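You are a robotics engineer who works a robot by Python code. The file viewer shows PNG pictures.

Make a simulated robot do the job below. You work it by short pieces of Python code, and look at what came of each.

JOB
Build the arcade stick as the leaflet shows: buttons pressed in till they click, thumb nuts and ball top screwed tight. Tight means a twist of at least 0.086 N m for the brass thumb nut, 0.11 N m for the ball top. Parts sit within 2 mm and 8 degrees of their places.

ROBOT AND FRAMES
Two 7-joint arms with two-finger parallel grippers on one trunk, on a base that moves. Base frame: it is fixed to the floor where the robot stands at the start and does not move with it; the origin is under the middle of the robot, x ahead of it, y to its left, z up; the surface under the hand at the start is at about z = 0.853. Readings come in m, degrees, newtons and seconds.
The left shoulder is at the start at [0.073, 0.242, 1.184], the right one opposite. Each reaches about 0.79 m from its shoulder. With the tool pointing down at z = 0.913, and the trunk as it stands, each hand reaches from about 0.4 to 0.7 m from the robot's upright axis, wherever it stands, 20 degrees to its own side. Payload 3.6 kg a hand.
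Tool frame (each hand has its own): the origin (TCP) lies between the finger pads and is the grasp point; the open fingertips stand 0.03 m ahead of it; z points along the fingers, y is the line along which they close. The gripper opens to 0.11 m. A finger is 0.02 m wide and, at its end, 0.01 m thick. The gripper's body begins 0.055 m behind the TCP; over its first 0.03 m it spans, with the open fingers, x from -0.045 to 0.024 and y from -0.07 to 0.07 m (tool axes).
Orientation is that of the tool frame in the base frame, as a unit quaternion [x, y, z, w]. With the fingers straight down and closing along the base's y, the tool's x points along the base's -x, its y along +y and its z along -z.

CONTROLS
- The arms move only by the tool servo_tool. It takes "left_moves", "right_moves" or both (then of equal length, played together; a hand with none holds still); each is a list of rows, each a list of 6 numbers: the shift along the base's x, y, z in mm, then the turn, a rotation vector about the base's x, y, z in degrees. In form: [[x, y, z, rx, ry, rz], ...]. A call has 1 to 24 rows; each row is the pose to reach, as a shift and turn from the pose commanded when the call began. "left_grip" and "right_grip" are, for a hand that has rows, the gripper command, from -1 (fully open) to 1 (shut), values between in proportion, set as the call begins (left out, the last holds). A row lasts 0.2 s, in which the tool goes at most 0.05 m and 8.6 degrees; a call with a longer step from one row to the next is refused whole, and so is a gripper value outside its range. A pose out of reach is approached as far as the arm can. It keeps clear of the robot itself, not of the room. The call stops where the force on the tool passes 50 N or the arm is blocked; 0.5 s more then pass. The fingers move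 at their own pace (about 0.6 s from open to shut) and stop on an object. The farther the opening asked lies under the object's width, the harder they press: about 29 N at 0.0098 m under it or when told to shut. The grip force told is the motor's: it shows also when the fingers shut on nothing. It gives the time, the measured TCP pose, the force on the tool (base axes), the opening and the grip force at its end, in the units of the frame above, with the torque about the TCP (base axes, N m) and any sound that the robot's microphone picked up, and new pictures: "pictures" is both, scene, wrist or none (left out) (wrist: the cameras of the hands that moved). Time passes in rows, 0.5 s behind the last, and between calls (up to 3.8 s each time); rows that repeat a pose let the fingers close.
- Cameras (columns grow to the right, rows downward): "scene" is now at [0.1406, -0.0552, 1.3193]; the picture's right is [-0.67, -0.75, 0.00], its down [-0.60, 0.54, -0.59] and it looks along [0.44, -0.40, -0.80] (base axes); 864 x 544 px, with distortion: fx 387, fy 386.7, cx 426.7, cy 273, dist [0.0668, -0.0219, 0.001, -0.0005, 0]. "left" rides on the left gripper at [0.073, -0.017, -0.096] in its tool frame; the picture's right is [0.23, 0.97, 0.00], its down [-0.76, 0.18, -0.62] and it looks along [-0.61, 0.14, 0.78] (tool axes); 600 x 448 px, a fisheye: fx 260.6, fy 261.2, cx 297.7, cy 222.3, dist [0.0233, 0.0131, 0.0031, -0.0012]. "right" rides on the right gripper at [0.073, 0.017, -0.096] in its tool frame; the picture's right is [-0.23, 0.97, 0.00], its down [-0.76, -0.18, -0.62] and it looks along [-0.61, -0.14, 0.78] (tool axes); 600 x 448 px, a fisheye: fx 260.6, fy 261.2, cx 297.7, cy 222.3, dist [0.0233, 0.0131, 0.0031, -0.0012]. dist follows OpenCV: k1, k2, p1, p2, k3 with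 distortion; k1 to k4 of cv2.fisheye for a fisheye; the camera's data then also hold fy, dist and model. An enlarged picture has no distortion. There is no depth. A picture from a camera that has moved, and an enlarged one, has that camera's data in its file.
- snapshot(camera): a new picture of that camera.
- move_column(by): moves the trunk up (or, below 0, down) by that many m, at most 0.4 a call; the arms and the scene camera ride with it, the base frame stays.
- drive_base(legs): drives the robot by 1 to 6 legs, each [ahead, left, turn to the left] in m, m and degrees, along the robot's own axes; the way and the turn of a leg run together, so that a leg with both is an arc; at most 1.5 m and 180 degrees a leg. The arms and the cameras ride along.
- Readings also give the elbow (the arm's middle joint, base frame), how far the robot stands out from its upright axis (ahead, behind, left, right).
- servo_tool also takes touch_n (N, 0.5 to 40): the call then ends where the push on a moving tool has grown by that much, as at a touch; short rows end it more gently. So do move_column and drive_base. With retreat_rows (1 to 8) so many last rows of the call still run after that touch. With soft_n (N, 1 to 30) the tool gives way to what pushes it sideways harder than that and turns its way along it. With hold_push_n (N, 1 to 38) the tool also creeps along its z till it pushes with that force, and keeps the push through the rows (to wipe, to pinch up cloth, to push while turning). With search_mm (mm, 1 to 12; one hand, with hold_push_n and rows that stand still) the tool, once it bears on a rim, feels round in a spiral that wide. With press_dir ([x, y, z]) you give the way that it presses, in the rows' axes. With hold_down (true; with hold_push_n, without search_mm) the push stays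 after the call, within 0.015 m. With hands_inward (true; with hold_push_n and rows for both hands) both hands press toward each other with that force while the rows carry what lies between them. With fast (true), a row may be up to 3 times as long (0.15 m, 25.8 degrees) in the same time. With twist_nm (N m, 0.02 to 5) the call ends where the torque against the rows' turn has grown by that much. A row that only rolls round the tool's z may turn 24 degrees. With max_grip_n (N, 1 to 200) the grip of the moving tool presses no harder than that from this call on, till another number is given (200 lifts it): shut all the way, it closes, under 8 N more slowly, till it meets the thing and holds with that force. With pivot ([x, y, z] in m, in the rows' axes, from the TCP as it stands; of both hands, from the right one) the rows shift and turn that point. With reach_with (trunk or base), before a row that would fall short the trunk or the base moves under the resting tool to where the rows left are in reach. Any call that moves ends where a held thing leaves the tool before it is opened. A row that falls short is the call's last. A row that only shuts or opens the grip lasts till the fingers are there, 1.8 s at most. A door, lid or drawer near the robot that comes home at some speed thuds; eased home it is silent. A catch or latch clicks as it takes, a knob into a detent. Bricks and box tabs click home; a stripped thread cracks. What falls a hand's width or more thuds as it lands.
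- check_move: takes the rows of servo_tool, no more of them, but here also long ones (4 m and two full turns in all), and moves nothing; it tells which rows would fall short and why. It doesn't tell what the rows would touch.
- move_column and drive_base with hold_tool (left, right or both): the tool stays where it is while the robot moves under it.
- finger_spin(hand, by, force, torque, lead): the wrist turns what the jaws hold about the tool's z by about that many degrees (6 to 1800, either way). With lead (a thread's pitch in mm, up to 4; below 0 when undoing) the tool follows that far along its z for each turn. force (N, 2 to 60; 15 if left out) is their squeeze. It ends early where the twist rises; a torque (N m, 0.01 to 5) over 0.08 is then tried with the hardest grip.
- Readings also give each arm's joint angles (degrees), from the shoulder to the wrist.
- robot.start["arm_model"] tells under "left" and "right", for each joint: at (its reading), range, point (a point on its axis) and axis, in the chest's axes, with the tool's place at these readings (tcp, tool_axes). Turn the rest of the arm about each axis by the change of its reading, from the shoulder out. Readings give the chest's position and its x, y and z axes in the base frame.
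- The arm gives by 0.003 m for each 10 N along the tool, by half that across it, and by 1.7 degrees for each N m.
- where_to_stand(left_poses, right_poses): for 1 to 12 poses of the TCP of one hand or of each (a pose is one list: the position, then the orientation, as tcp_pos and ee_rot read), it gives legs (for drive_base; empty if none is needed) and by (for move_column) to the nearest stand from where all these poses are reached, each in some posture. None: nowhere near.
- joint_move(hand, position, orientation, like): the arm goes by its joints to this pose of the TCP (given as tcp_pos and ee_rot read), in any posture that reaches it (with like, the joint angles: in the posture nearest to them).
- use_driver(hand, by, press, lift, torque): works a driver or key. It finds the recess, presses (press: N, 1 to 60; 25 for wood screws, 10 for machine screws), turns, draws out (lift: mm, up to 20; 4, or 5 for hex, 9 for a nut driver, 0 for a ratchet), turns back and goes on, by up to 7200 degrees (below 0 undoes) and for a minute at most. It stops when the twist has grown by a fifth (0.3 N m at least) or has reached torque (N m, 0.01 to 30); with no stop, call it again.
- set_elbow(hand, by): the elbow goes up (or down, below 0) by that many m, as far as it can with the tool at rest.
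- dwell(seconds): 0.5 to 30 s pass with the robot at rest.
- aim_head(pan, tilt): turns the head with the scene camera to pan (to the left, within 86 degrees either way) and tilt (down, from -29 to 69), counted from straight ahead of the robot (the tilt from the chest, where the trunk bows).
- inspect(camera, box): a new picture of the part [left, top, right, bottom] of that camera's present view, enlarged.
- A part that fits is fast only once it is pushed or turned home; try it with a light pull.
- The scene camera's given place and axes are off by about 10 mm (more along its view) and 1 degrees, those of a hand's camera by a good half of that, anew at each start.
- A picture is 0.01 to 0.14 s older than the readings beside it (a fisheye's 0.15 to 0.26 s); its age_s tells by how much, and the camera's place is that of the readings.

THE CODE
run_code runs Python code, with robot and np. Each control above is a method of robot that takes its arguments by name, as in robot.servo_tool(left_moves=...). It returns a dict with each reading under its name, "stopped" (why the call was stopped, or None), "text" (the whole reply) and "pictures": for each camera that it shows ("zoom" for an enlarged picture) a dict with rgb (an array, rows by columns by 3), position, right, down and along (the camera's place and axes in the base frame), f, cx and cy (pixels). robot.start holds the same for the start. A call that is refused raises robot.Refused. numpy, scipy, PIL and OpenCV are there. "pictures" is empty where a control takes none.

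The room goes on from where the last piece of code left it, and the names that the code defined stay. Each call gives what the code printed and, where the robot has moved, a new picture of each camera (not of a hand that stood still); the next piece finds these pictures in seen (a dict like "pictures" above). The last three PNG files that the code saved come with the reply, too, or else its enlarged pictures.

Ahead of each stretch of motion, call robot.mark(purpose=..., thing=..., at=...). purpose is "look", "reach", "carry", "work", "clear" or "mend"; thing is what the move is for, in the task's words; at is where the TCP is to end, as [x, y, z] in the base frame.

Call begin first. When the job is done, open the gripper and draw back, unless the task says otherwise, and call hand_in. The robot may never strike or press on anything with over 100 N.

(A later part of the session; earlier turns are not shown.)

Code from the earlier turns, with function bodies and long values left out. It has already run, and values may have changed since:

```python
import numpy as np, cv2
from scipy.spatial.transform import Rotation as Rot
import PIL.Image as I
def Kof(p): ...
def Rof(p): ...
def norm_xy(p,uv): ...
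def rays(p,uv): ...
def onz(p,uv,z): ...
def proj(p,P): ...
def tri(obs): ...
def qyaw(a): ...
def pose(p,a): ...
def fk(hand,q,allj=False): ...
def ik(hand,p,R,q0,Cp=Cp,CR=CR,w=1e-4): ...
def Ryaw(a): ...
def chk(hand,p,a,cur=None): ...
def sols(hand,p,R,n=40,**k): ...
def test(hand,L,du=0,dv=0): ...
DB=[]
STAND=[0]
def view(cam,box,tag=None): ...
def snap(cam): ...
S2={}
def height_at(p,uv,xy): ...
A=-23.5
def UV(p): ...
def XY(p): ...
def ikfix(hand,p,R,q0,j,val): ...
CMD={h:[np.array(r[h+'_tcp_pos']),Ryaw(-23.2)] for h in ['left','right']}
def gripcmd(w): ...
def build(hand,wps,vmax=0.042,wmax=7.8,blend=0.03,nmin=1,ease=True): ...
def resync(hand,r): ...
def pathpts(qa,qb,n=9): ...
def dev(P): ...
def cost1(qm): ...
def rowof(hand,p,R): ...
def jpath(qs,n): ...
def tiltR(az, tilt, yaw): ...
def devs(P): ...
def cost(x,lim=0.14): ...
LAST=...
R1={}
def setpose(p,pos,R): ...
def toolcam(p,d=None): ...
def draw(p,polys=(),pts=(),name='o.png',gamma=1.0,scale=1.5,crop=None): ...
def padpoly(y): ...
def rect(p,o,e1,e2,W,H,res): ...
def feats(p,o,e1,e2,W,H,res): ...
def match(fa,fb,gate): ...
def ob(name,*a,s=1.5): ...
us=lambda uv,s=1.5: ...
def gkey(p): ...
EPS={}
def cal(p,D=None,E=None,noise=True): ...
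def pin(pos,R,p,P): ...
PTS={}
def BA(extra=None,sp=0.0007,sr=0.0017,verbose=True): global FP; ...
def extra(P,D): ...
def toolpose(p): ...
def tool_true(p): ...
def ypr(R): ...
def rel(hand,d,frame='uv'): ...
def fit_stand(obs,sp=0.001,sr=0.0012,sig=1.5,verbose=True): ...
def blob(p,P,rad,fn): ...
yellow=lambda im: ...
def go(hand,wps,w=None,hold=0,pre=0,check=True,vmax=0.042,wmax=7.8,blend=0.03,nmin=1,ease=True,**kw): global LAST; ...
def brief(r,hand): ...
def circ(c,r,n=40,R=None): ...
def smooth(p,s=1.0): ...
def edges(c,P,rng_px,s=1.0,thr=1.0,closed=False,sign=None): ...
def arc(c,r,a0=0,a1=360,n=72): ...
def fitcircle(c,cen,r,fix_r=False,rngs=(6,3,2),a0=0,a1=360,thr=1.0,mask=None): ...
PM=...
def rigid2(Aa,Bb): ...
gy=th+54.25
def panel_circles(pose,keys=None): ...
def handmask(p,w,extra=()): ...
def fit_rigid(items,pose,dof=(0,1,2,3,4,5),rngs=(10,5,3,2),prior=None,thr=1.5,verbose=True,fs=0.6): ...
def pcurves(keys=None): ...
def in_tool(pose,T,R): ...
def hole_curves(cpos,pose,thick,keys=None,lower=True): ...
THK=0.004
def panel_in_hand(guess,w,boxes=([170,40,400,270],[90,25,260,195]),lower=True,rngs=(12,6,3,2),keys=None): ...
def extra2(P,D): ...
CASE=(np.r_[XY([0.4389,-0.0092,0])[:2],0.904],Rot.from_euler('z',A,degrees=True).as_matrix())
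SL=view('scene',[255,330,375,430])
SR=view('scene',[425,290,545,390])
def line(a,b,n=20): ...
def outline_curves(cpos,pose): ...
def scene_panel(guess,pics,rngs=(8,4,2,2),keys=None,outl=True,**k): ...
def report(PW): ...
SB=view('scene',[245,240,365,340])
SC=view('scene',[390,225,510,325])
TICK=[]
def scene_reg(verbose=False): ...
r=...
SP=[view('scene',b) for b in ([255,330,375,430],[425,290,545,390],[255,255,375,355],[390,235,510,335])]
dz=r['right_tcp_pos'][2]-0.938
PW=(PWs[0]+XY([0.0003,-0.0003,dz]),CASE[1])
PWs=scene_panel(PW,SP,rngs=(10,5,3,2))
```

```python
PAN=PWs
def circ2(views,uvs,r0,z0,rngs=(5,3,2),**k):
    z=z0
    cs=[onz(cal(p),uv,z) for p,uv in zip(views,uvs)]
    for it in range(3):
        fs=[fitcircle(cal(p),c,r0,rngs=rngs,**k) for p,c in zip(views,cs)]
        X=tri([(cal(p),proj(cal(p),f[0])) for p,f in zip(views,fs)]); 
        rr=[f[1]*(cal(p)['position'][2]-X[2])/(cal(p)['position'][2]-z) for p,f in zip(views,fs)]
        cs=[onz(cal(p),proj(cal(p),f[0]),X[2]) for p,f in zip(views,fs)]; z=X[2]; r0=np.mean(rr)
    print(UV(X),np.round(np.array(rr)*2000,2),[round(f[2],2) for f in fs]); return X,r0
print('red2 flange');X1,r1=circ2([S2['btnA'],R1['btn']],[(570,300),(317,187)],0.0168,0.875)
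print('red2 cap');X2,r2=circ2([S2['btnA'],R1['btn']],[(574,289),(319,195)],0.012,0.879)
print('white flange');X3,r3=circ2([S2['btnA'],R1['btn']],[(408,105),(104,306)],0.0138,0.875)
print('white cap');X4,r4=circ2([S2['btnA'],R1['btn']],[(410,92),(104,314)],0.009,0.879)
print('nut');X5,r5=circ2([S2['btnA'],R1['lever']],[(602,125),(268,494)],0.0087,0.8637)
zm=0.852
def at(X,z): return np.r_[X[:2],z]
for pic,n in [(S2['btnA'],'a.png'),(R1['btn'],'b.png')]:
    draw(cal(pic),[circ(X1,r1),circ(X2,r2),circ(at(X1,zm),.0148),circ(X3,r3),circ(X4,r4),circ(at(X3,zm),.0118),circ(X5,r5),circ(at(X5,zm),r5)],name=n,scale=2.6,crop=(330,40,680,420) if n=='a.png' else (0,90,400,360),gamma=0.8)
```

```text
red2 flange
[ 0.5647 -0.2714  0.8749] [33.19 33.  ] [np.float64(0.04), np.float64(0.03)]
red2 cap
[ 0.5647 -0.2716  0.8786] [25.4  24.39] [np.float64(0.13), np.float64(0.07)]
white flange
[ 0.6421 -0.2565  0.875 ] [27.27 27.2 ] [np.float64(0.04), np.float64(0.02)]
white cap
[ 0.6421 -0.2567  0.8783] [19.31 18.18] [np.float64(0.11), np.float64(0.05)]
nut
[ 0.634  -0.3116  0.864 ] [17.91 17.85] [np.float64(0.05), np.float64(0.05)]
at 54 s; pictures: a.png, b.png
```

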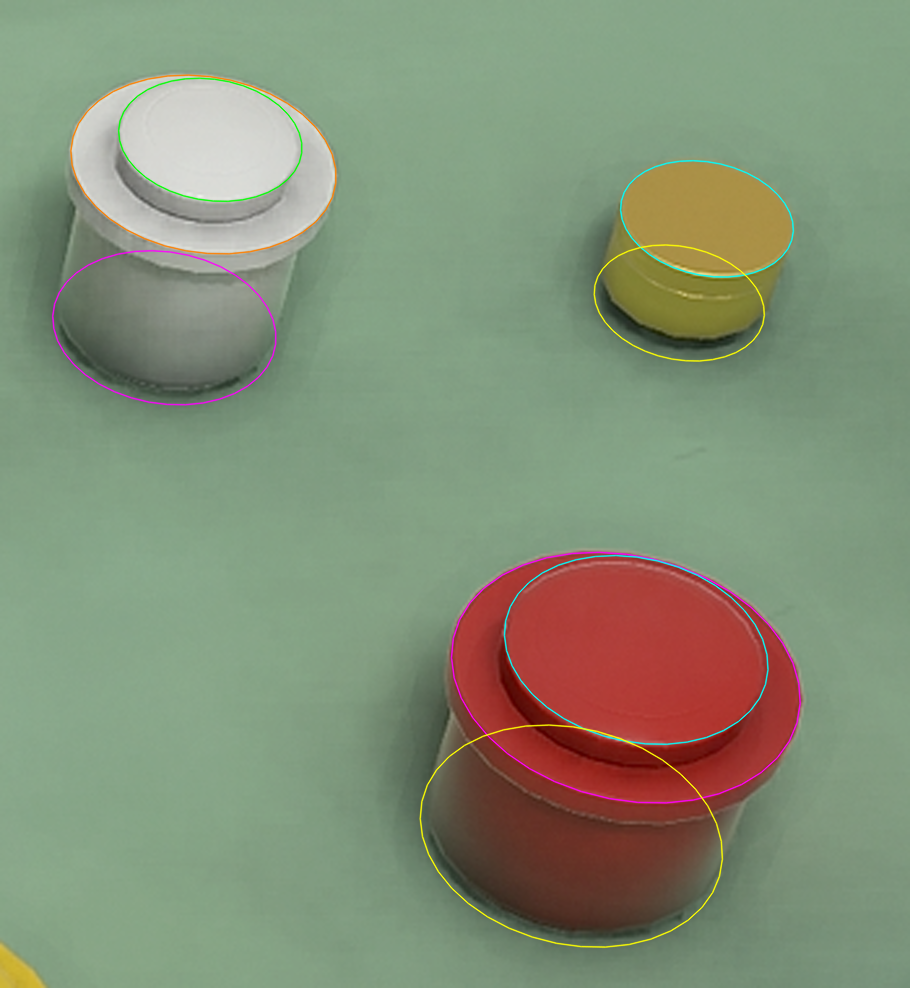

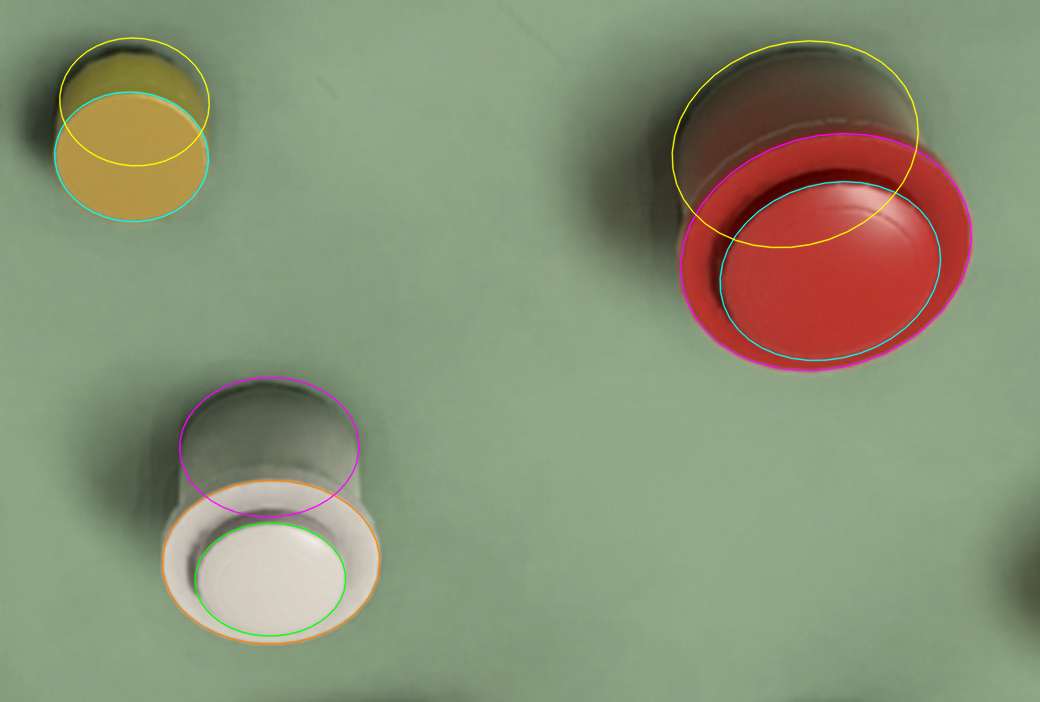

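```python
def coarse(c,cen,r,span=0.012,step=0.0005,mask=None,s=1.5):
    im=smooth(c,s); gy_,gx_=np.gradient(im,axis=(0,1))
    if mask is not None: gx_=gx_*mask[...,None];gy_=gy_*mask[...,None]
    g=np.arange(-span,span+1e-9,step); DX,DY=np.meshgrid(g,g); off=np.c_[DX.ravel(),DY.ravel(),0*DX.ravel()]
    P=arc(cen,r,n=48); pos,Rc=c['position'],Rof(c)
    uv0=pin(pos,Rc,c,P); t=np.roll(uv0,-1,0)-np.roll(uv0,1,0); t/=np.linalg.norm(t,axis=1)[:,None]; n=np.c_[t[:,1],-t[:,0]]
    uv=np.round(pin(pos,Rc,c,P[None]+off[:,None])).astype(int); h,w=im.shape[:2]
    ins=(uv[...,0]>=0)&(uv[...,0]<w)&(uv[...,1]>=0)&(uv[...,1]<h); x=np.clip(uv[...,0],0,w-1);y=np.clip(uv[...,1],0,h-1)
    d=np.linalg.norm(gx_[y,x]*n[None,:,0,None]+gy_[y,x]*n[None,:,1,None],axis=2)*ins
    sc=np.sqrt(np.minimum(d,8)).mean(1); i=sc.argmax(); return np.array(cen)+off[i],sc[i]
KIND={'nut':(0.00895,0.864),'big':(0.01655,0.875),'small':(0.0136,0.875)}
def locate(c,guess,kind,span=0.012,mask=None,z=None):
    r0,z0=KIND[kind]; z0=z0 if z is None else z
    cen,sc=coarse(c,at(guess,z0),r0,span,mask=mask)
    mf=None
    if mask is not None:
        def mf(P):
            uv=np.clip(np.round(proj(c,P)).astype(int),0,[mask.shape[1]-1,mask.shape[0]-1]); return mask[uv[:,1],uv[:,0]]>0
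    cen,rr,er,e=fitcircle(c,cen,r0,rngs=(5,3,2),mask=mf); return cen,rr,er,len(e)
PARTS={}
for k,pic,uv,kind in [('nut1','btnA',(149,313),'nut'),('nut2','btnA',(602,125),'nut'),('nut3','btnC',(279,433),'nut'),('nut4','btnC',(437,357),'nut'),
   ('red1','btnA',(172,115),'big'),('red2','btnA',(570,300),'big'),('yel1','btnA',(287,441),'big'),('blue2','btnA',(776,443),'big'),('white2','btnA',(408,105),'small'),
   ('green2','btnC',(259,135),'big'),('yel2','btnC',(651,175),'big'),('green1','lever',(508,440),'big'),('blue1','caseR',(705,118),'big'),('white1','caseL',(138,206),'small')]:
    c=cal(S2[pic]); cen,rr,er,n=locate(c,onz(c,uv,KIND[kind][1]),kind,span=0.003); PARTS[k]=(cen,kind); print(k,UV(cen),round(rr*2000,1),round(er,2),n)
robot.mark(purpose='clear',thing='panel',at=rel('right',[0,0,0.025]).tolist())
r=go('right',[(rel('right',[0,0,0.025]),None)],w=0.050,pre=1,ease=False)
NZ=0.864-0.008+0.03
n1=at(PARTS['nut1'][0],NZ)
robot.mark(purpose='reach',thing='brass thumb nut',at=n1.tolist())
p0=CMD['right'][0]
r=go('right',[(at(p0,0.962),None),(at(n1,0.962),A+60),(at(n1,NZ+0.028),A+60)],w=0.030,blend=0.025)
def pick_look(hand,name,w,box=None):
    cen,kind=PARTS[name]
    box=box or ([205,85,345,225] if hand=='right' else [235,95,375,235])
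    q=view(hand,box); R=tool_true(q)[1]; T=CMD[hand][0]
    tc=toolcam(q); c=setpose(q,T+R@tc['position'],R@Rof(tc))
    cen2,rr,er,n=locate(c,cen,kind,span=0.01,mask=handmask(q,w))
    print(name,'seen rel. to aim (uv mm)',np.round(UV(cen2-at(T,cen2[2]))[:2]*1000,2),'dia',round(rr*2000,2),'err',round(er,2),'n',n,'z by size %.2f mm'%((c['position'][2]-cen2[2])*(1-KIND[kind][0]/rr)*1000))
    draw(c,[circ(cen2,rr)],name='a.png',gamma=0.8,scale=1); return cen2,er,rr
cen2,er,rr=pick_look('right','nut1',0.03)
```

```text
nut1 [ 0.592  -0.1705  0.864 ] 17.9 0.04 72
nut2 [ 0.634  -0.3116  0.864 ] 17.9 0.05 72
nut3 [ 0.3883 -0.2952  0.864 ] 17.9 0.03 71
nut4 [ 0.3982 -0.3375  0.864 ] 17.9 0.04 71
red1 [ 0.651 -0.193  0.875] 33.2 0.05 70
red2 [ 0.5646 -0.2714  0.875 ] 33.2 0.04 72
yel1 [ 0.5356 -0.1876  0.875 ] 33.2 0.03 72
blue2 [ 0.51   -0.3016  0.875 ] 33.2 0.04 72
white2 [ 0.6422 -0.2565  0.875 ] 27.3 0.04 72
green2 [ 0.4538 -0.321   0.875 ] 33.2 0.04 71
yel2 [ 0.4256 -0.4004  0.875 ] 33.2 0.03 72
green1 [ 0.5453 -0.3818  0.875 ] 33.3 0.04 68
blue1 [ 0.4807 -0.2028  0.875 ] 33.3 0.05 65
white1 [0.4747 0.1464 0.875 ] 27.3 0.03 70
t 54.9 | tcp uv [ 0.4412 -0.0122  0.9503] cmd [ 0.4404 -0.0132  0.9494] F [-0.5, 0.3, -0.4] M [0.01, 0.01, -0.02] open 0.0504 gf 0.2 q [84.2, 16.2, -82.8, 106.7, 118.5, -119.6, 75.2]
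t 56.8 | tcp uv [ 0.5906 -0.1718  0.9152] cmd [ 0.592  -0.1705  0.914 ] F [-0.5, -0.4, 0.5] M [0.0, 0.02, 0.03] open 0.0305 gf 0.1 q [74.8, 28.3, -66.7, 80.9, 108.8, -120.2, 28.5]
nut1 seen rel. to aim (uv mm) [0.54 0.01] dia 17.83 err 0.02 n 71 z by size -0.59 mm
at 57 s; pictures: scene, right, a.png
```

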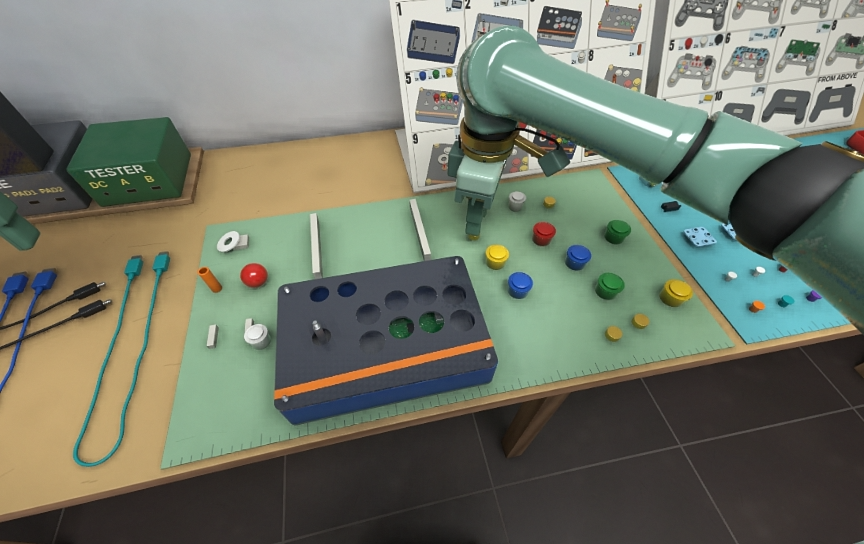

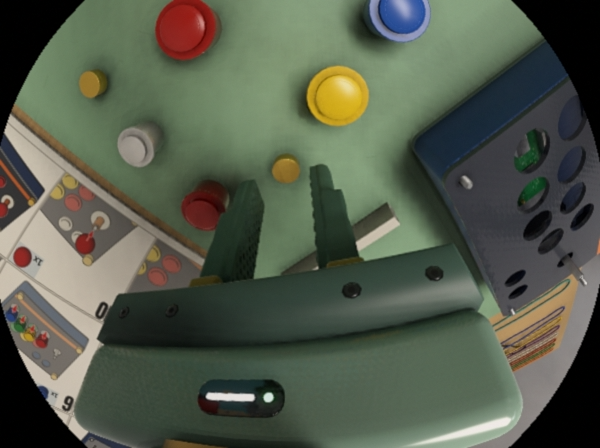

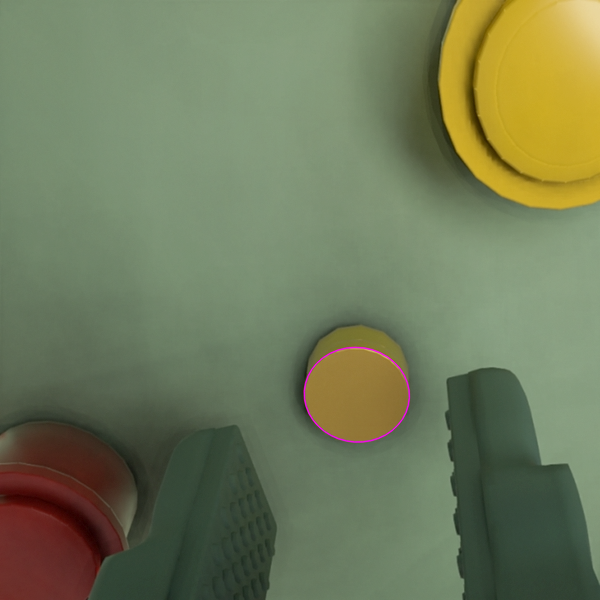

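```python
def held_circle(hand,w,r0,z0,box=None,span=0.003):
    """top circle of the held thing, in the tool frame"""
    box=box or ([235,125,335,225] if hand=='right' else [245,135,345,235])
    q=view(hand,box); tc=toolcam(q); m=handmask(q,w-0.001)
    def mf(P):
        uv=np.clip(np.round(proj(tc,P)).astype(int),0,[m.shape[1]-1,m.shape[0]-1]); return m[uv[:,1],uv[:,0]]>0
    cen,sc=coarse(tc,np.array([0,0,z0]),r0,span,step=0.00025,mask=m)
    cen,rr,er,e=fitcircle(tc,cen,r0,rngs=(6,3,2),mask=mf)
    k=r0/rr; X=tc['position']+(cen-tc['position'])*k
    print('held: at given z',np.round(cen*1000,2),'dia',round(rr*2000,2),'by size',np.round(X*1000,2),'err',round(er,2),'n',len(e))
    return cen,X,q
def tool_from_panel(hand,w,keys=None,boxes=None,extra_mask=(),rngs=(14,7,3,2),lower=True):
    qs=[]
    q0=snap(hand); R=tool_true(q0)[1]; T=CMD[hand][0]; g=in_tool(PAN,T,R)
    if boxes is None:
        ks=[k for k in (keys or PM) if not k.isupper()]
        uv=proj(toolcam(q0),np.array([g[0]+g[1]@np.r_[PM[k],0] for k in ks])); ok=(uv[:,0]>25)&(uv[:,0]<575)&(uv[:,1]>15)&(uv[:,1]<255); uv=uv[ok]
        lo_,hi_=uv.min(0)-35,uv.max(0)+35; nx=int(np.ceil((hi_[0]-lo_[0])/190));ny=int(np.ceil((hi_[1]-lo_[1])/190)); boxes=[]
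        for i in range(nx):
            for j in range(ny):
                a=lo_+(hi_-lo_)*[i/nx,j/ny];b=lo_+(hi_-lo_)*[(i+1)/nx,(j+1)/ny]
                boxes.append([max(a[0]-5,0),max(a[1]-5,0),min(b[0]+5,599),min(b[1]+5,447)])
    qs=[view(hand,b) for b in boxes]
    it=[(toolcam(q),handmask(q,w,extra_mask),hole_curves(toolcam(q)['position'],g,THK,keys,lower)) for q in qs]
    pt=fit_rigid(it,g,rngs=rngs,prior=np.array([.003]*3+[.004]*3))
    Rt=PAN[1]@pt[1].T; Tt=PAN[0]-Rt@pt[0]
    print('tool',UV(Tt),ypr(Rt),'| off cmd mm',np.round(UV(Tt-T)*1000,2),'| given',ypr(R))
    return Tt,Rt,pt,qs
def cyl(r,z0,z1): return np.r_[circ([0,0,z0],r,16),circ([0,0,z1],r,16)]
def pick(hand,cen2,z,touch=4,**kw):
    tp=at(cen2,z)
    r=go(hand,[(tp,None)],touch_n=touch,vmax=0.01,ease=False)
    assert not r['stopped']
    return go(hand,[(tp,None)],w=0.0,**kw)
r=pick('right',cen2,NZ)
hc,hX,q=held_circle('right',r['right_opening'],0.00895,0.022)
draw(toolcam(q),[circ(hc,0.00895)],name='a.png',scale=1,gamma=0.8)
st_=PTS['studBR']; hov=at(st_,0.949)
robot.mark(purpose='carry',thing='brass thumb nut',at=at(st_,0.943).tolist())
p0=CMD['right'][0]
r=go('right',[(at(p0,0.962),None),(at(st_,0.962),None),(hov,None)],blend=0.02)
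scene_reg(); SP=[view('scene',b) for b in ([255,330,375,430],[425,290,545,390],[255,255,375,355],[330,265,450,365])]
PAN=scene_panel(PAN,SP,rngs=(4,3,2)); report(PAN)
Tt,Rt,pt,qs=tool_from_panel('right',0.018,extra_mask=[cyl(.0095,.021,.034)])
draw(toolcam(qs[0]),panel_circles(pt),name='b.png',gamma=0.7,scale=1.2)
ps=view('scene',[420,225,500,285]);draw(cal(ps),[[st_,st_-[0,0,.006]],circ(Tt+Rt@[hc[0],hc[1],.033],.009)],name='c.png',scale=1)
```

```text
t 58.3 | tcp uv [ 0.5931 -0.1704  0.8869] cmd [ 0.5925 -0.1705  0.886 ] F [0.2, 0.3, 0.9] M [-0.03, 0.01, -0.01] open 0.0305 gf 0.1 q [71.7, 27.4, -66.4, 79.0, 103.9, -116.6, 25.1]
t 58.9 | tcp uv [ 0.5919 -0.1698  0.8855] cmd [ 0.5925 -0.1705  0.886 ] F [0.0, -0.1, 1.0] M [-0.01, -0.01, -0.04] open 0.017 gf 28.9 q [71.6, 27.4, -66.4, 79.0, 103.9, -116.6, 24.7]
    None ['left_mean force: [0.32, -0.27, -0.05]', 'right_mean force: [-0.28, -0.37, 0.27]']
held: at given z [-0.17 -0.11 22.  ] dia 18.07 by size [ 0.53  0.11 20.87] err 0.02 n 26
t 60.5 | tcp uv [ 0.509  -0.1189  0.9485] cmd [ 0.5079 -0.1182  0.949 ] F [1.0, -0.3, -0.3] M [-0.02, -0.01, 0.01] open 0.017 gf 28.9 q [79.5, 30.8, -73.8, 102.9, 118.3, -123.2, 51.5]
  scene reg n 34 [ 0.02  0.01 -0.37] [-0.007  0.014  0.021]
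  fit n 900 med px 0.10
panel [ 0.4392 -0.0083  0.9054] rot uvz [ 0.01 -0.02  0.04]
    FL stud-hole mm [-0.21 -0.85 10.66]
    FR stud-hole mm [-0.35 -0.86 10.74]
    BL stud-hole mm [-0.22 -0.95 10.51]
    BR stud-hole mm [-0.36 -0.97 10.5 ]
  fit n 848 med px 0.15
tool [ 0.508  -0.1187  0.9484] yaw 36.92 tilt(uv) [-0.11 -0.07] | off cmd mm [ 0.06 -0.56 -0.61] | given yaw 36.73 tilt(uv) [-0.14  0.16]
at 61 s; pictures: scene, right, a.png, b.png, c.png
```

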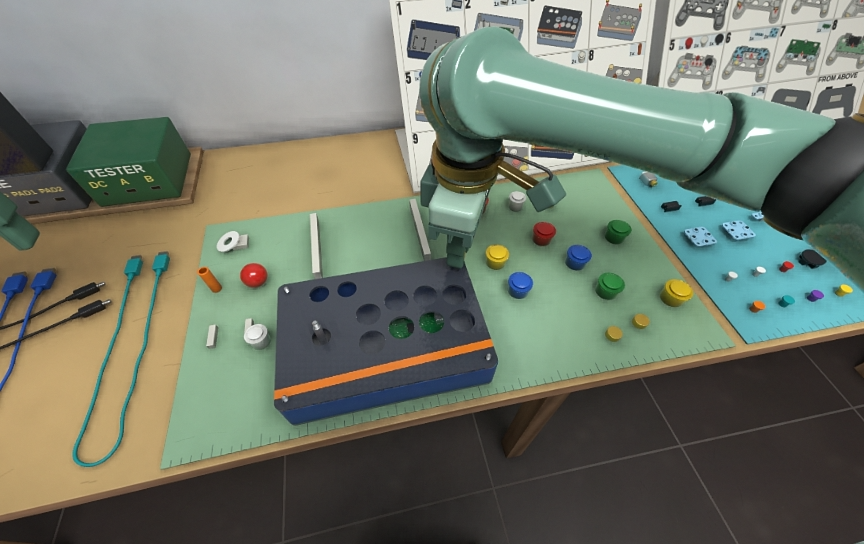

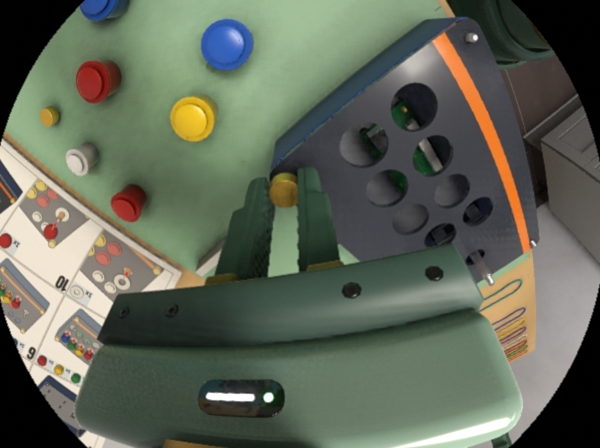

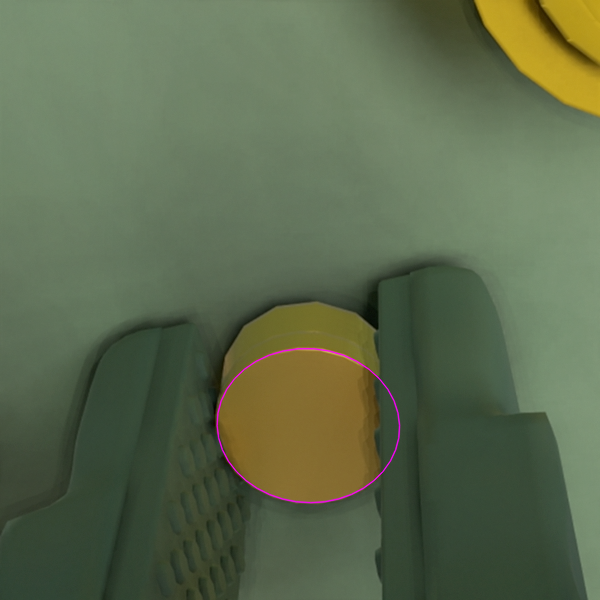

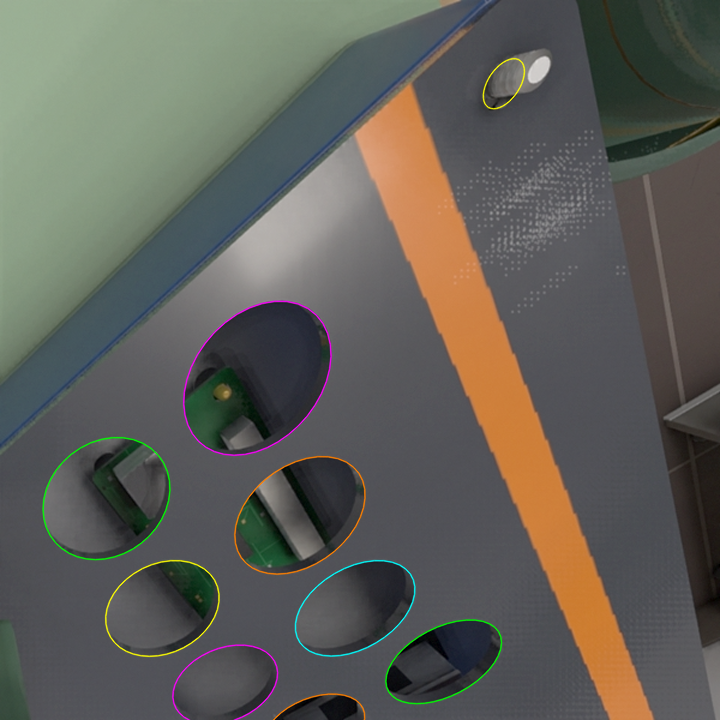

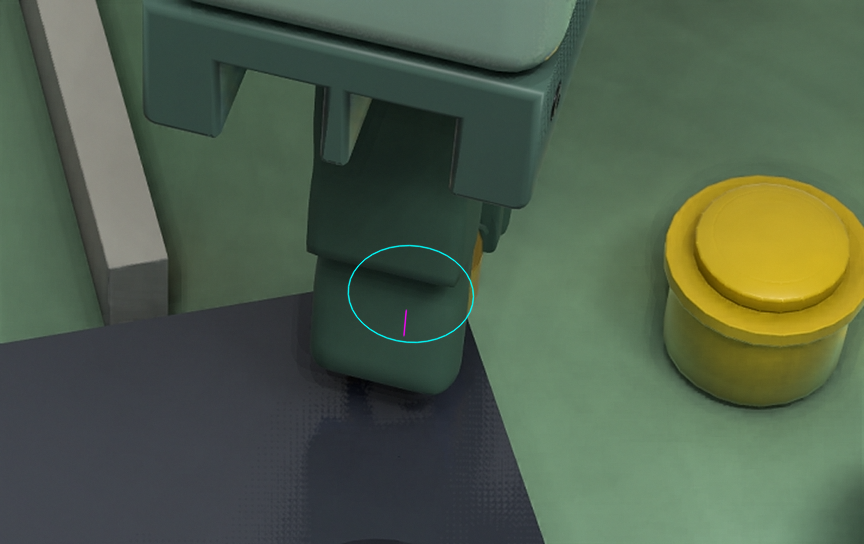

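```python
def wcam(q,Tt,Rt):
    tc=toolcam(q); return setpose(q,Tt+Rt@tc['position'],Rt@Rof(tc))
print('FR stud by hand cam',UV(onz(wcam(qs[0],Tt,Rt),us((539,70),1.2),0.912)))
for q,k in [(SP[0],'studFL'),(SP[1],'studFR'),(SP[2],'studBL')]:
    cen,rr,er,e=fitcircle(cal(q),PTS[k],0.0015,rngs=(3,2,2),thr=0.5); print(k,UV(cen),rr*2000,er)
nb=Tt+Rt@[0.0002,0,.033]; e=st_-nb; print(UV(e)*1000)
tp=CMD['right'][0]+[e[0],e[1],0]
r=go('right',[(tp+[0,0,-0.001],None),(tp+[0,0,-0.012],None)],vmax=0.002,blend=0.0005,touch_n=3)
Tt,Rt,pt,qs=tool_from_panel('right',0.018,extra_mask=[cyl(.0095,.021,.034)])
hc,hX,q=held_circle('right',r['right_opening'],0.00895,0.022)
print('nut top z',(Tt+Rt@hc)[2])
draw(toolcam(q),[circ(hc,0.00895)],name='a.png',scale=1,gamma=0.8)
```

```text
FR stud by hand cam [ 0.3694 -0.1177  0.912 ]
studFL [0.3696 0.1001 0.9121] 2.9207194469885787 0.019319187459283835
studFR [ 0.3698 -0.1181  0.9121] 2.910308057087665 0.018131297656224545
studBL [0.5079 0.1002 0.912 ] 2.9050719893180905 0.024353654996165774
[ 0.0999  0.7689 -3.4363]
t 62.2 | tcp uv [ 0.5075 -0.1177  0.941 ] cmd [ 0.508  -0.1174  0.941 ] F [0.6, -1.2, -0.8] M [-0.11, -0.08, -0.03] open 0.017 gf 29.4 q [78.7, 30.6, -73.9, 102.9, 116.9, -122.6, 51.2]
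     ["stopped in row 6 (right hand): the force on the tool changed by as much as was asked; the commanded pose now lies on the row's line, as far along as the tool got"]
  fit n 842 med px 0.15
tool [ 0.5078 -0.1174  0.9406] yaw 36.94 tilt(uv) [ 0.07 -0.07] | off cmd mm [-0.18  0.06 -0.4 ] | given yaw 36.69 tilt(uv) [0.02 0.11]
held: at given z [-0.18 -0.07 22.  ] dia 18.05 by size [ 0.46  0.13 20.97] err 0.03 n 25
nut top z 0.9185952686956917
at 62 s; pictures: scene, right, a.png
```

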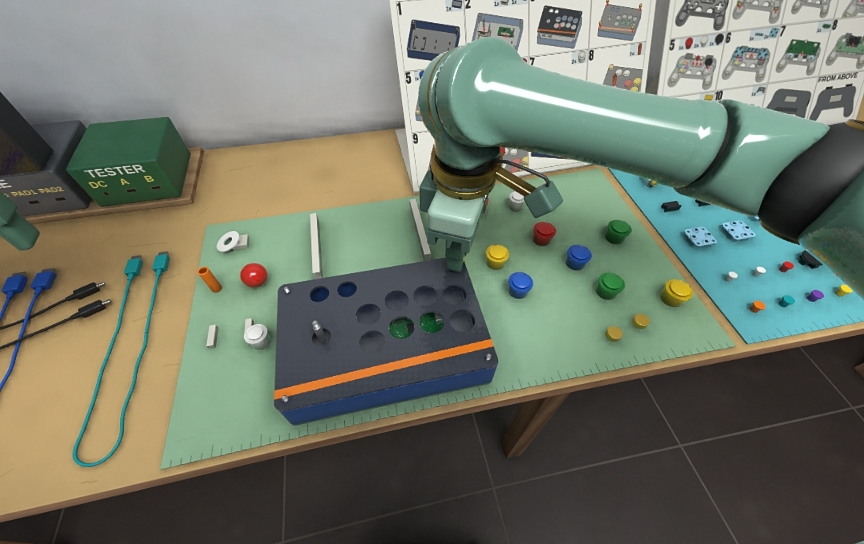

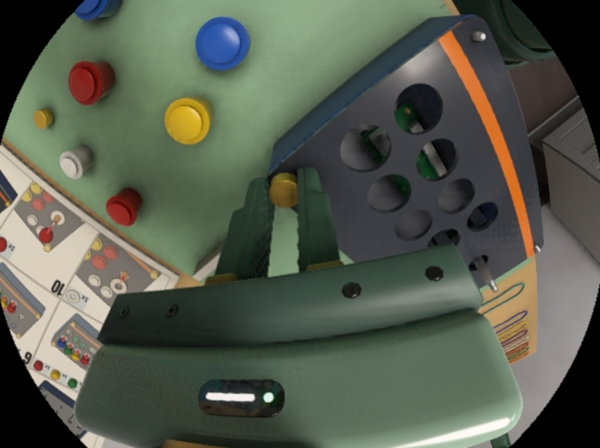

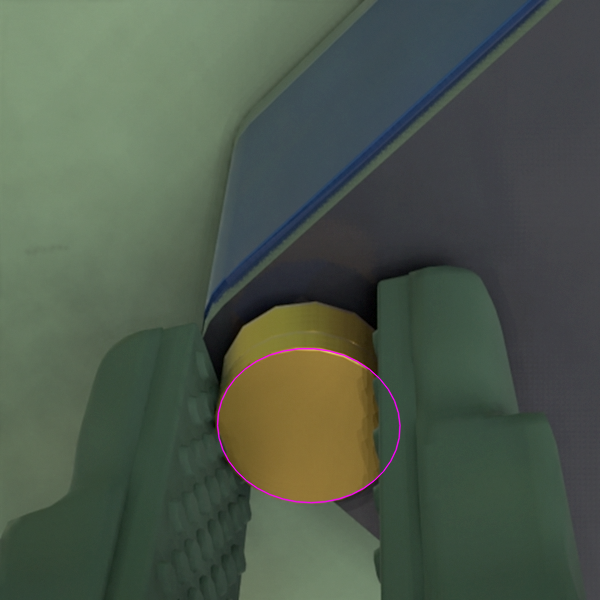

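```python
def after(hand,r):
    global LAST
    LAST=r;STAND[0]+=1
    R=Rot.from_quat(r[hand+'_ee_rot']).as_matrix(); yaw=np.degrees(np.arctan2(-R[0,1],R[1,1]))
    CMD[hand]=[at(CMD[hand][0],r[hand+'_tcp_pos'][2]),Ryaw(yaw)]
    brief(r,hand); print('yaw',yaw); return yaw
robot.mark(purpose='work',thing='brass thumb nut',at=at(st_,0.938).tolist())
r=robot.finger_spin(hand='right',by=1440,torque=0.14,lead=0.8)
yaw=after('right',r); print({k:v for k,v in r.items() if k not in('pictures','text') and not k.startswith(('left','right'))})
Tt,Rt,pt,qs=tool_from_panel('right',r['right_opening'],extra_mask=[cyl(.0095,.021,.034)])
hc,hX,q=held_circle('right',r['right_opening'],0.00895,0.022)
print('nut top',UV(Tt+Rt@hX),UV(onz(wcam(q,Tt,Rt),proj(toolcam(q),hc),0.9164)),height_at(wcam(q,Tt,Rt),proj(toolcam(q),hc),st_))
draw(toolcam(q),[circ(hc,0.00895)],name='a.png',scale=1,gamma=0.8)
```

```text
t 133.0 | tcp uv [ 0.5072 -0.1165  0.9392] cmd [ 0.508  -0.1174  0.9392] F [-0.1, -0.7, -1.0] M [0.02, 0.03, 0.0] open 0.0278 gf 0.0 q [101.2, 30.7, -103.3, 102.3, 118.1, -93.7, 70.2]
     ['left_mean force: [0.03, 0.13, 0.1]', 'right_mean force: [-0.29, 0.26, -0.34]', 'fingers rolled: 1109.0', 'strokes: 9', 'stopped: the twist at the wrist rose to the torque asked for']
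yaw 6.074749227654844
{'stopped': 'the twist at the wrist rose to the torque asked for', 'time_s': 133.0, 'trunk travel left (down, up)': [-0.299, 0.464], 'robot x, y, heading': [0.0304, -0.0129, -23.1], 'stands out': [0.528, 0.325, 0.56, 0.443], 'chest position': [0.0822, -0.0342, 1.1865], 'chest axes': [[0.9089, -0.3896, -0.1485], [0.394, 0.9191, -0.0001], [0.1365, -0.0584, 0.9889]], 'head pan, tilt': [-12.0, 53.1], 'fingers rolled': 1109.0, 'strokes': 9}
  fit n 993 med px 0.19
tool [ 0.5078 -0.1174  0.938 ] yaw 6.25 tilt(uv) [-0.52 -0.54] | off cmd mm [-0.19  0.02 -1.18] | given yaw 6.04 tilt(uv) [-0.43 -0.4 ]
held: at given z [-0.63 -0.47 22.  ] dia 18.14 by size [ 0.36 -0.15 20.4 ] err 0.05 n 71
nut top [ 0.5074 -0.1179  0.9176] [ 0.5082 -0.1177  0.9164] [ 0.4188 -0.3105  0.9169]
at 133 s; pictures: scene, right, a.png
```

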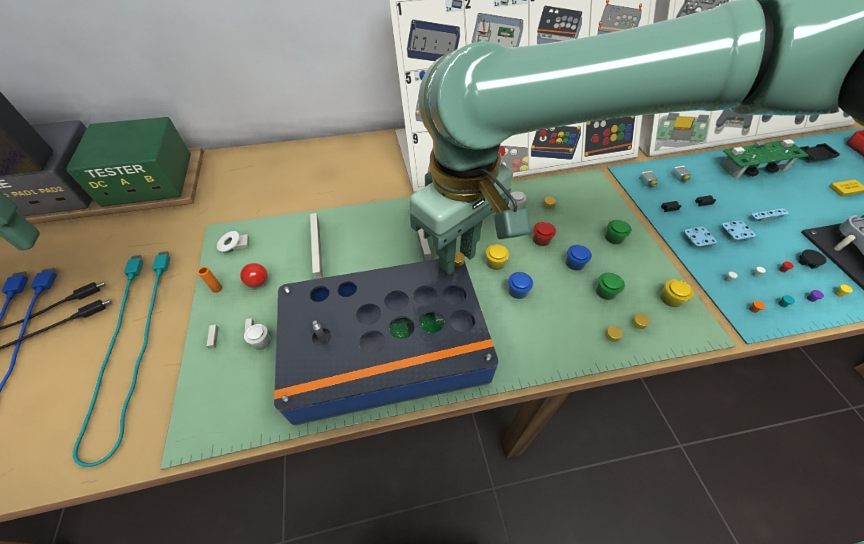

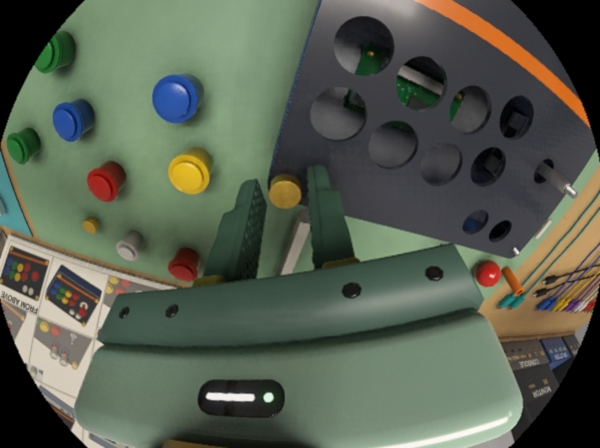

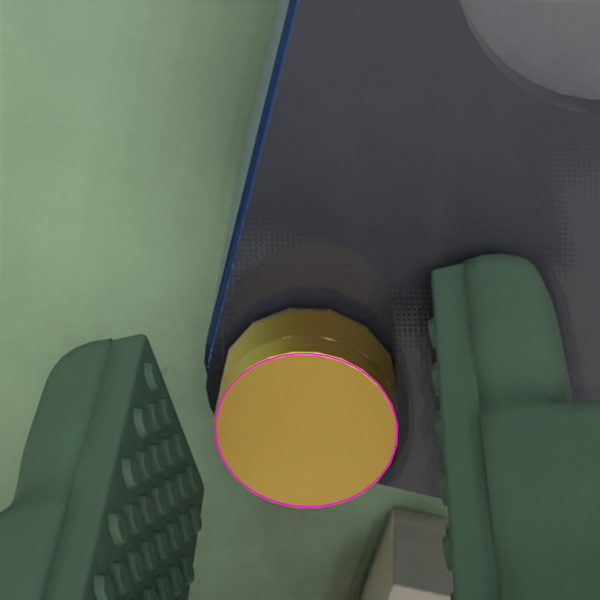

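```python
def settilt(hand,Rtrue,frac=1.0):
    z=Rtrue[:,2]; ax=np.cross([0,0,-1.],z)*frac
    R=CMD[hand][1]; yaw=np.degrees(np.arctan2(-R[0,1],R[1,1]))
    CMD[hand][1]=Rot.from_rotvec(ax).as_matrix()@Ryaw(yaw)
settilt('right',Rt,0.5)
def nut_fetch(name,yaw,zc=0.965):
    n1=at(PARTS[name][0],NZ)
    robot.mark(purpose='reach',thing='brass thumb nut',at=n1.tolist())
    p0=CMD['right'][0]
    r=go('right',[(at(p0,zc),None),(at(n1,min(zc,0.965)),yaw),(at(n1,NZ+0.022),yaw)],w=0.031,blend=0.025)
    cen2,er,rr=pick_look('right',name,0.031)
    print(ypr(tool_true(DB[-1])[1]))
    assert er<0.1 and abs(rr-0.00895)<0.0003 and np.linalg.norm((cen2-n1)[:2])<0.004
    r=pick('right',cen2,NZ)
    assert 0.016<r['right_opening']<0.0185
    hc,hX,q=held_circle('right',r['right_opening'],0.00895,0.022)
    return hc
def nut_carry(stud,yaw,zc=0.965):
    st_=PTS[stud]
    robot.mark(purpose='carry',thing='brass thumb nut',at=at(st_,0.941).tolist())
    p0=CMD['right'][0]
    r=go('right',[(at(p0,zc),None),(at(st_,zc),yaw),(at(st_,0.949),yaw)],blend=0.02)
    assert not r['stopped']
    Tt,Rt,pt,qs=tool_from_panel('right',0.018,extra_mask=[cyl(.0095,.021,.034)])
    draw(toolcam(qs[0]),panel_circles(pt),name='b.png',gamma=0.7,scale=1)
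    hc,hX,q=held_circle('right',r['right_opening'],0.00895,0.022)
    nb=Tt+Rt@[hc[0]+0.0003,0,.033]; e=st_-nb; print('stud - nut',UV(e)*1000)
    return e,Rt
def scene_check():
    global PAN
    scene_reg(); SP=[view('scene',b) for b in ([255,330,375,430],[425,290,545,390],[255,255,375,355],[330,265,450,365],[390,235,510,335])]
    P=scene_panel(PAN,SP,rngs=(5,3,2)); print('panel',UV(P[0]),'rot',np.round(UV(np.degrees(Rot.from_matrix(P[1]@CASE[1].T).as_rotvec())),2)); return P,SP
P_,SP=scene_check()
hc=nut_fetch('nut2',A+60)
e,Rt=nut_carry('studBL',A+60,zc=0.982)
```

```text
  scene reg n 34 [-0.02  0.03 -0.25] [-0.     0.013  0.018]
  fit n 1150 med px 0.10
panel [ 0.4391 -0.0084  0.9055] rot [ 0.01 -0.02 -0.05]
t 135.3 | tcp uv [ 0.6337 -0.3111  0.9092] cmd [ 0.634  -0.3116  0.908 ] F [0.3, 1.1, -0.3] M [-0.04, 0.03, -0.01] open 0.0304 gf 0.0 q [89.5, 39.3, -90.1, 65.6, 116.1, -98.3, -3.0]
nut2 seen rel. to aim (uv mm) [ 0.39 -0.47] dia 17.94 err 0.02 n 70 z by size 0.32 mm
yaw 36.56 tilt(uv) [-0.16  0.01]
t 136.6 | tcp uv [ 0.6344 -0.3108  0.8875] cmd [ 0.6344 -0.312   0.886 ] F [-0.2, -0.5, 0.5] M [-0.02, 0.01, 0.0] open 0.0304 gf 0.1 q [86.9, 38.5, -89.8, 64.0, 113.7, -95.5, -4.8]
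t 137.3 | tcp uv [ 0.6344 -0.3122  0.8871] cmd [ 0.6344 -0.312   0.886 ] F [-0.1, -0.1, -0.2] M [-0.02, 0.01, -0.02] open 0.0171 gf 29.0 q [87.0, 38.5, -89.8, 63.8, 113.8, -95.6, -5.0]
    None ['left_mean force: [0.1, -0.29, -0.14]', 'right_mean force: [-0.01, 0.2, 0.03]']
held: at given z [-0.69  0.11 22.  ] dia 17.9 by size [-0.67  0.12 21.97] err 0.02 n 27
t 140.7 | tcp uv [0.5074 0.0995 0.9487] cmd [0.5079 0.0998 0.949 ] F [0.3, -1.0, 0.1] M [0.01, 0.01, 0.01] open 0.0171 gf 29.3 q [98.1, -7.1, -98.2, 69.7, 122.7, -98.8, 47.3]
  fit n 300 med px 0.12
tool [0.5069 0.099  0.9495] yaw 36.72 tilt(uv) [-0.35 -0.12] | off cmd mm [-0.98 -0.81  0.55] | given yaw 36.45 tilt(uv) [-0.18 -0.05]
held: at given z [-0.69  0.13 22.  ] dia 17.89 by size [-0.75  0.11 22.1 ] err 0.01 n 27
stud - nut [ 0.9882  0.5499 -4.5612]
at 141 s; pictures: scene, right, a.png, b.png
```

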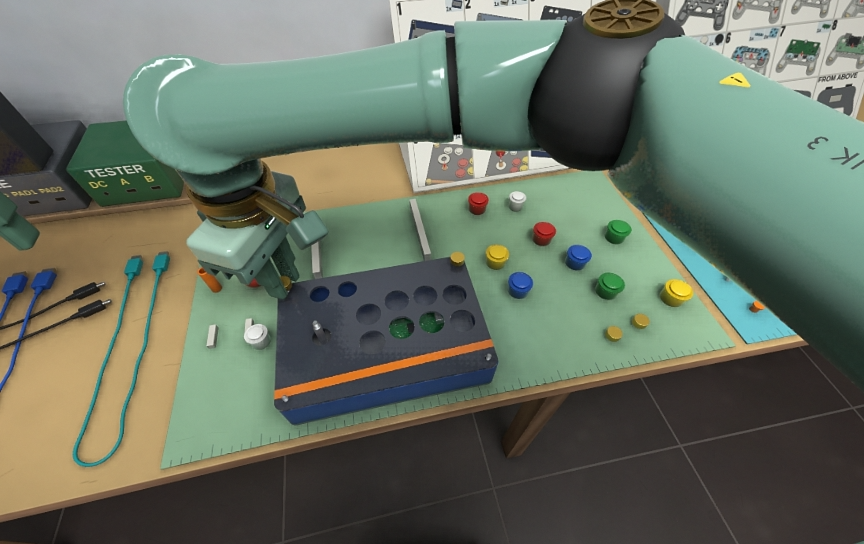

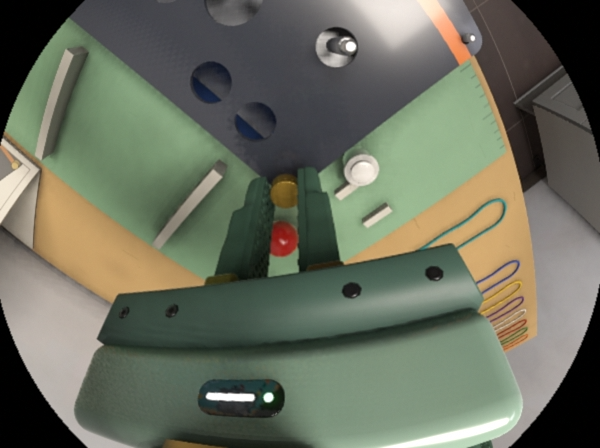

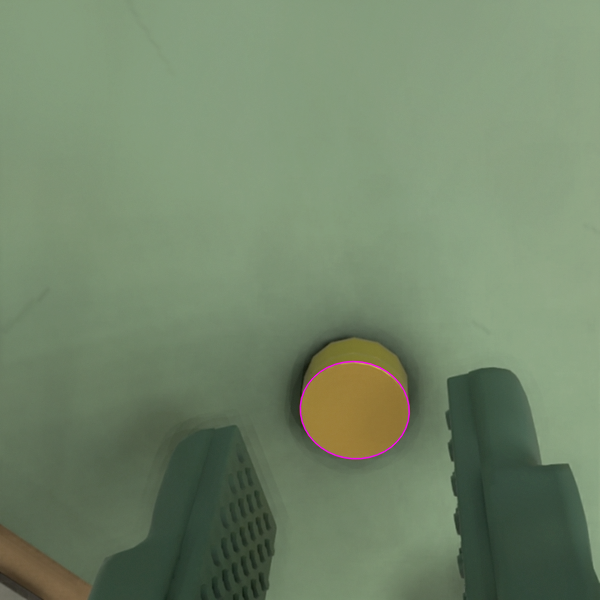

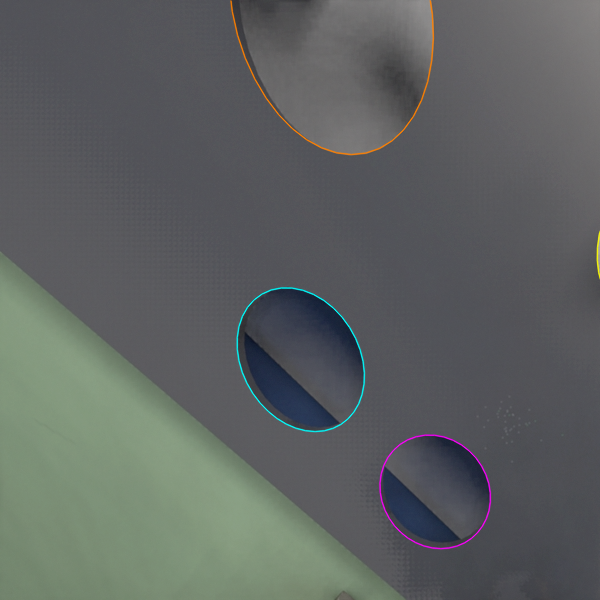

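```python
TtBL,RtBL,_,_=tool_from_panel('right',0.018,extra_mask=[cyl(.0095,.021,.034)])
SH1=wcam(view('right',[300,10,380,90]),TtBL,RtBL); W1R=wcam(view('right',[320,130,400,210]),TtBL,RtBL); BALLR=wcam(view('right',[245,200,325,280]),TtBL,RtBL)
def nut_set(e,stud):
    tp=CMD['right'][0]+[e[0],e[1],0]
    r=go('right',[(tp+[0,0,-0.001],None),(tp+[0,0,-0.012],None)],vmax=0.002,blend=0.0005,touch_n=3)
    Tt,Rt,pt,qs=tool_from_panel('right',0.018,extra_mask=[cyl(.0095,.021,.034)])
    hc,hX,q=held_circle('right',r['right_opening'],0.00895,0.022)
    ztop=(Tt+Rt@hc)[2]; print('nut top z',ztop,'axis off',UV(Tt+Rt@[0,0,0.027]-PTS[stud])[:2]*1000)
    return ztop
def nut_spin(stud):
    st_=PTS[stud]
    robot.mark(purpose='work',thing='brass thumb nut',at=at(st_,0.938).tolist())
    r=robot.finger_spin(hand='right',by=1500,torque=0.14,lead=0.8)
    yaw=after('right',r)
    Tt,Rt,pt,qs=tool_from_panel('right',r['right_opening'],extra_mask=[cyl(.0095,.021,.034)])
    hc,hX,q=held_circle('right',r['right_opening'],0.00895,0.022)
    print('nut top',UV(Tt+Rt@hX),UV(height_at(wcam(q,Tt,Rt),proj(toolcam(q),hc),st_)))
    draw(toolcam(q),[circ(hc,0.00895)],name='a.png',scale=1,gamma=0.8); settilt('right',Rt,0.5)
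    return r
ztop=nut_set(e,'studBL')
I.fromarray(SH1['rgb']).save('b.png')
assert ztop<0.9205
r=nut_spin('studBL')
```

```text
fit n 299 med px 0.11
tool [0.5069 0.099  0.9495] yaw 36.72 tilt(uv) [-0.35 -0.13] | off cmd mm [-0.98 -0.81  0.54] | given yaw 36.45 tilt(uv) [-0.18 -0.05]
t 142.0 | tcp uv [0.51   0.1004 0.9481] cmd [0.5089 0.1004 0.9481] F [-0.2, 0.4, 0.5] M [0.01, -0.01, 0.03] open 0.0171 gf 29.3 q [97.9, -7.3, -98.2, 69.1, 122.6, -98.8, 46.9]
     ["stopped in row 4 (right hand): the force on the tool changed by as much as was asked; the commanded pose now lies on the row's line, as far along as the tool got"]
  fit n 298 med px 0.12
tool [0.5085 0.1    0.9468] yaw 36.77 tilt(uv) [-0.28 -0.08] | off cmd mm [-0.43 -0.41 -1.26] | given yaw 36.50 tilt(uv) [-0.03  0.01]
held: at given z [-0.68  0.12 22.  ] dia 17.89 by size [-0.74  0.11 22.09] err 0.02 n 27
nut top z 0.9248333524792073 axis off [0.4305 0.1015]
Traceback (most recent call last):
  File "code72", line 23, in <module>
    assert ztop<0.9205
           ^^^^^^^^^^^
AssertionError
at 142 s; pictures: scene, b.png
```

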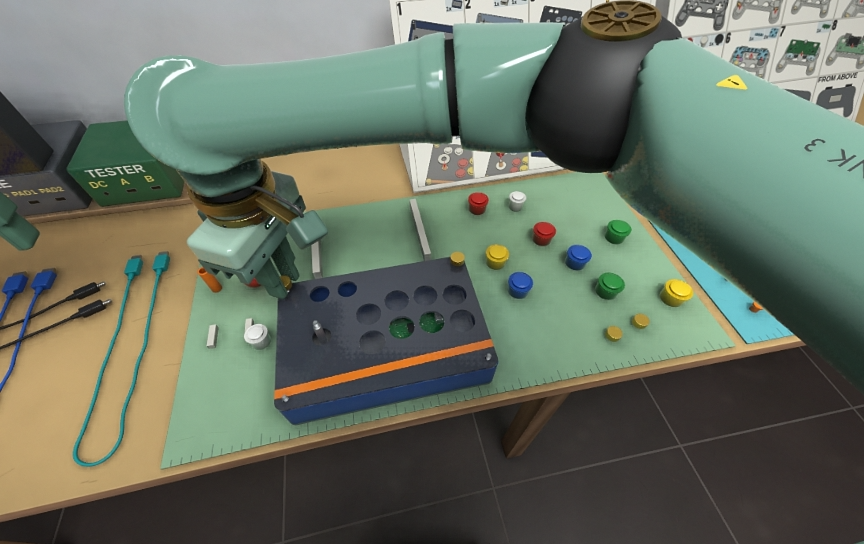

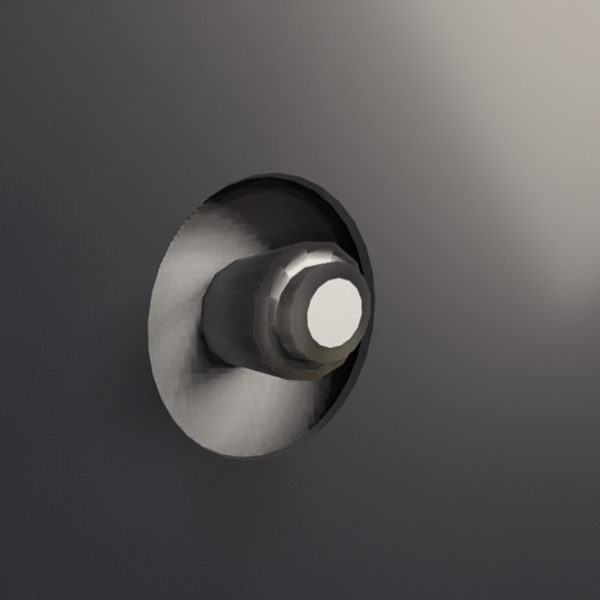

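```python
Tt,Rt,pt,qs=tool_from_panel('right',0.018,extra_mask=[cyl(.0095,.021,.034)])
st_=PTS['studBL']; scene_reg()
ps=view('scene',[250,260,330,315]);N=[circ(Tt+Rt@[-0.0006,0,.0335],.009),circ(Tt+Rt@[-0.0006,0,.022],.009),[st_,st_-[0,0,.0065]]]
draw(cal(ps),N,name='a.png',scale=1)
pl=view('left',[85,65,165,145]);draw(cal(pl),N,name='b.png',scale=1.4,gamma=0.7)
```

```text
fit n 298 med px 0.12
tool [0.5085 0.1    0.9468] yaw 36.77 tilt(uv) [-0.28 -0.09] | off cmd mm [-0.43 -0.4  -1.28] | given yaw 36.50 tilt(uv) [-0.03  0.01]
  scene reg n 34 [-0.02 -0.04 -0.34] [-0.004  0.015  0.027]
at 142 s; pictures: a.png, b.png
```

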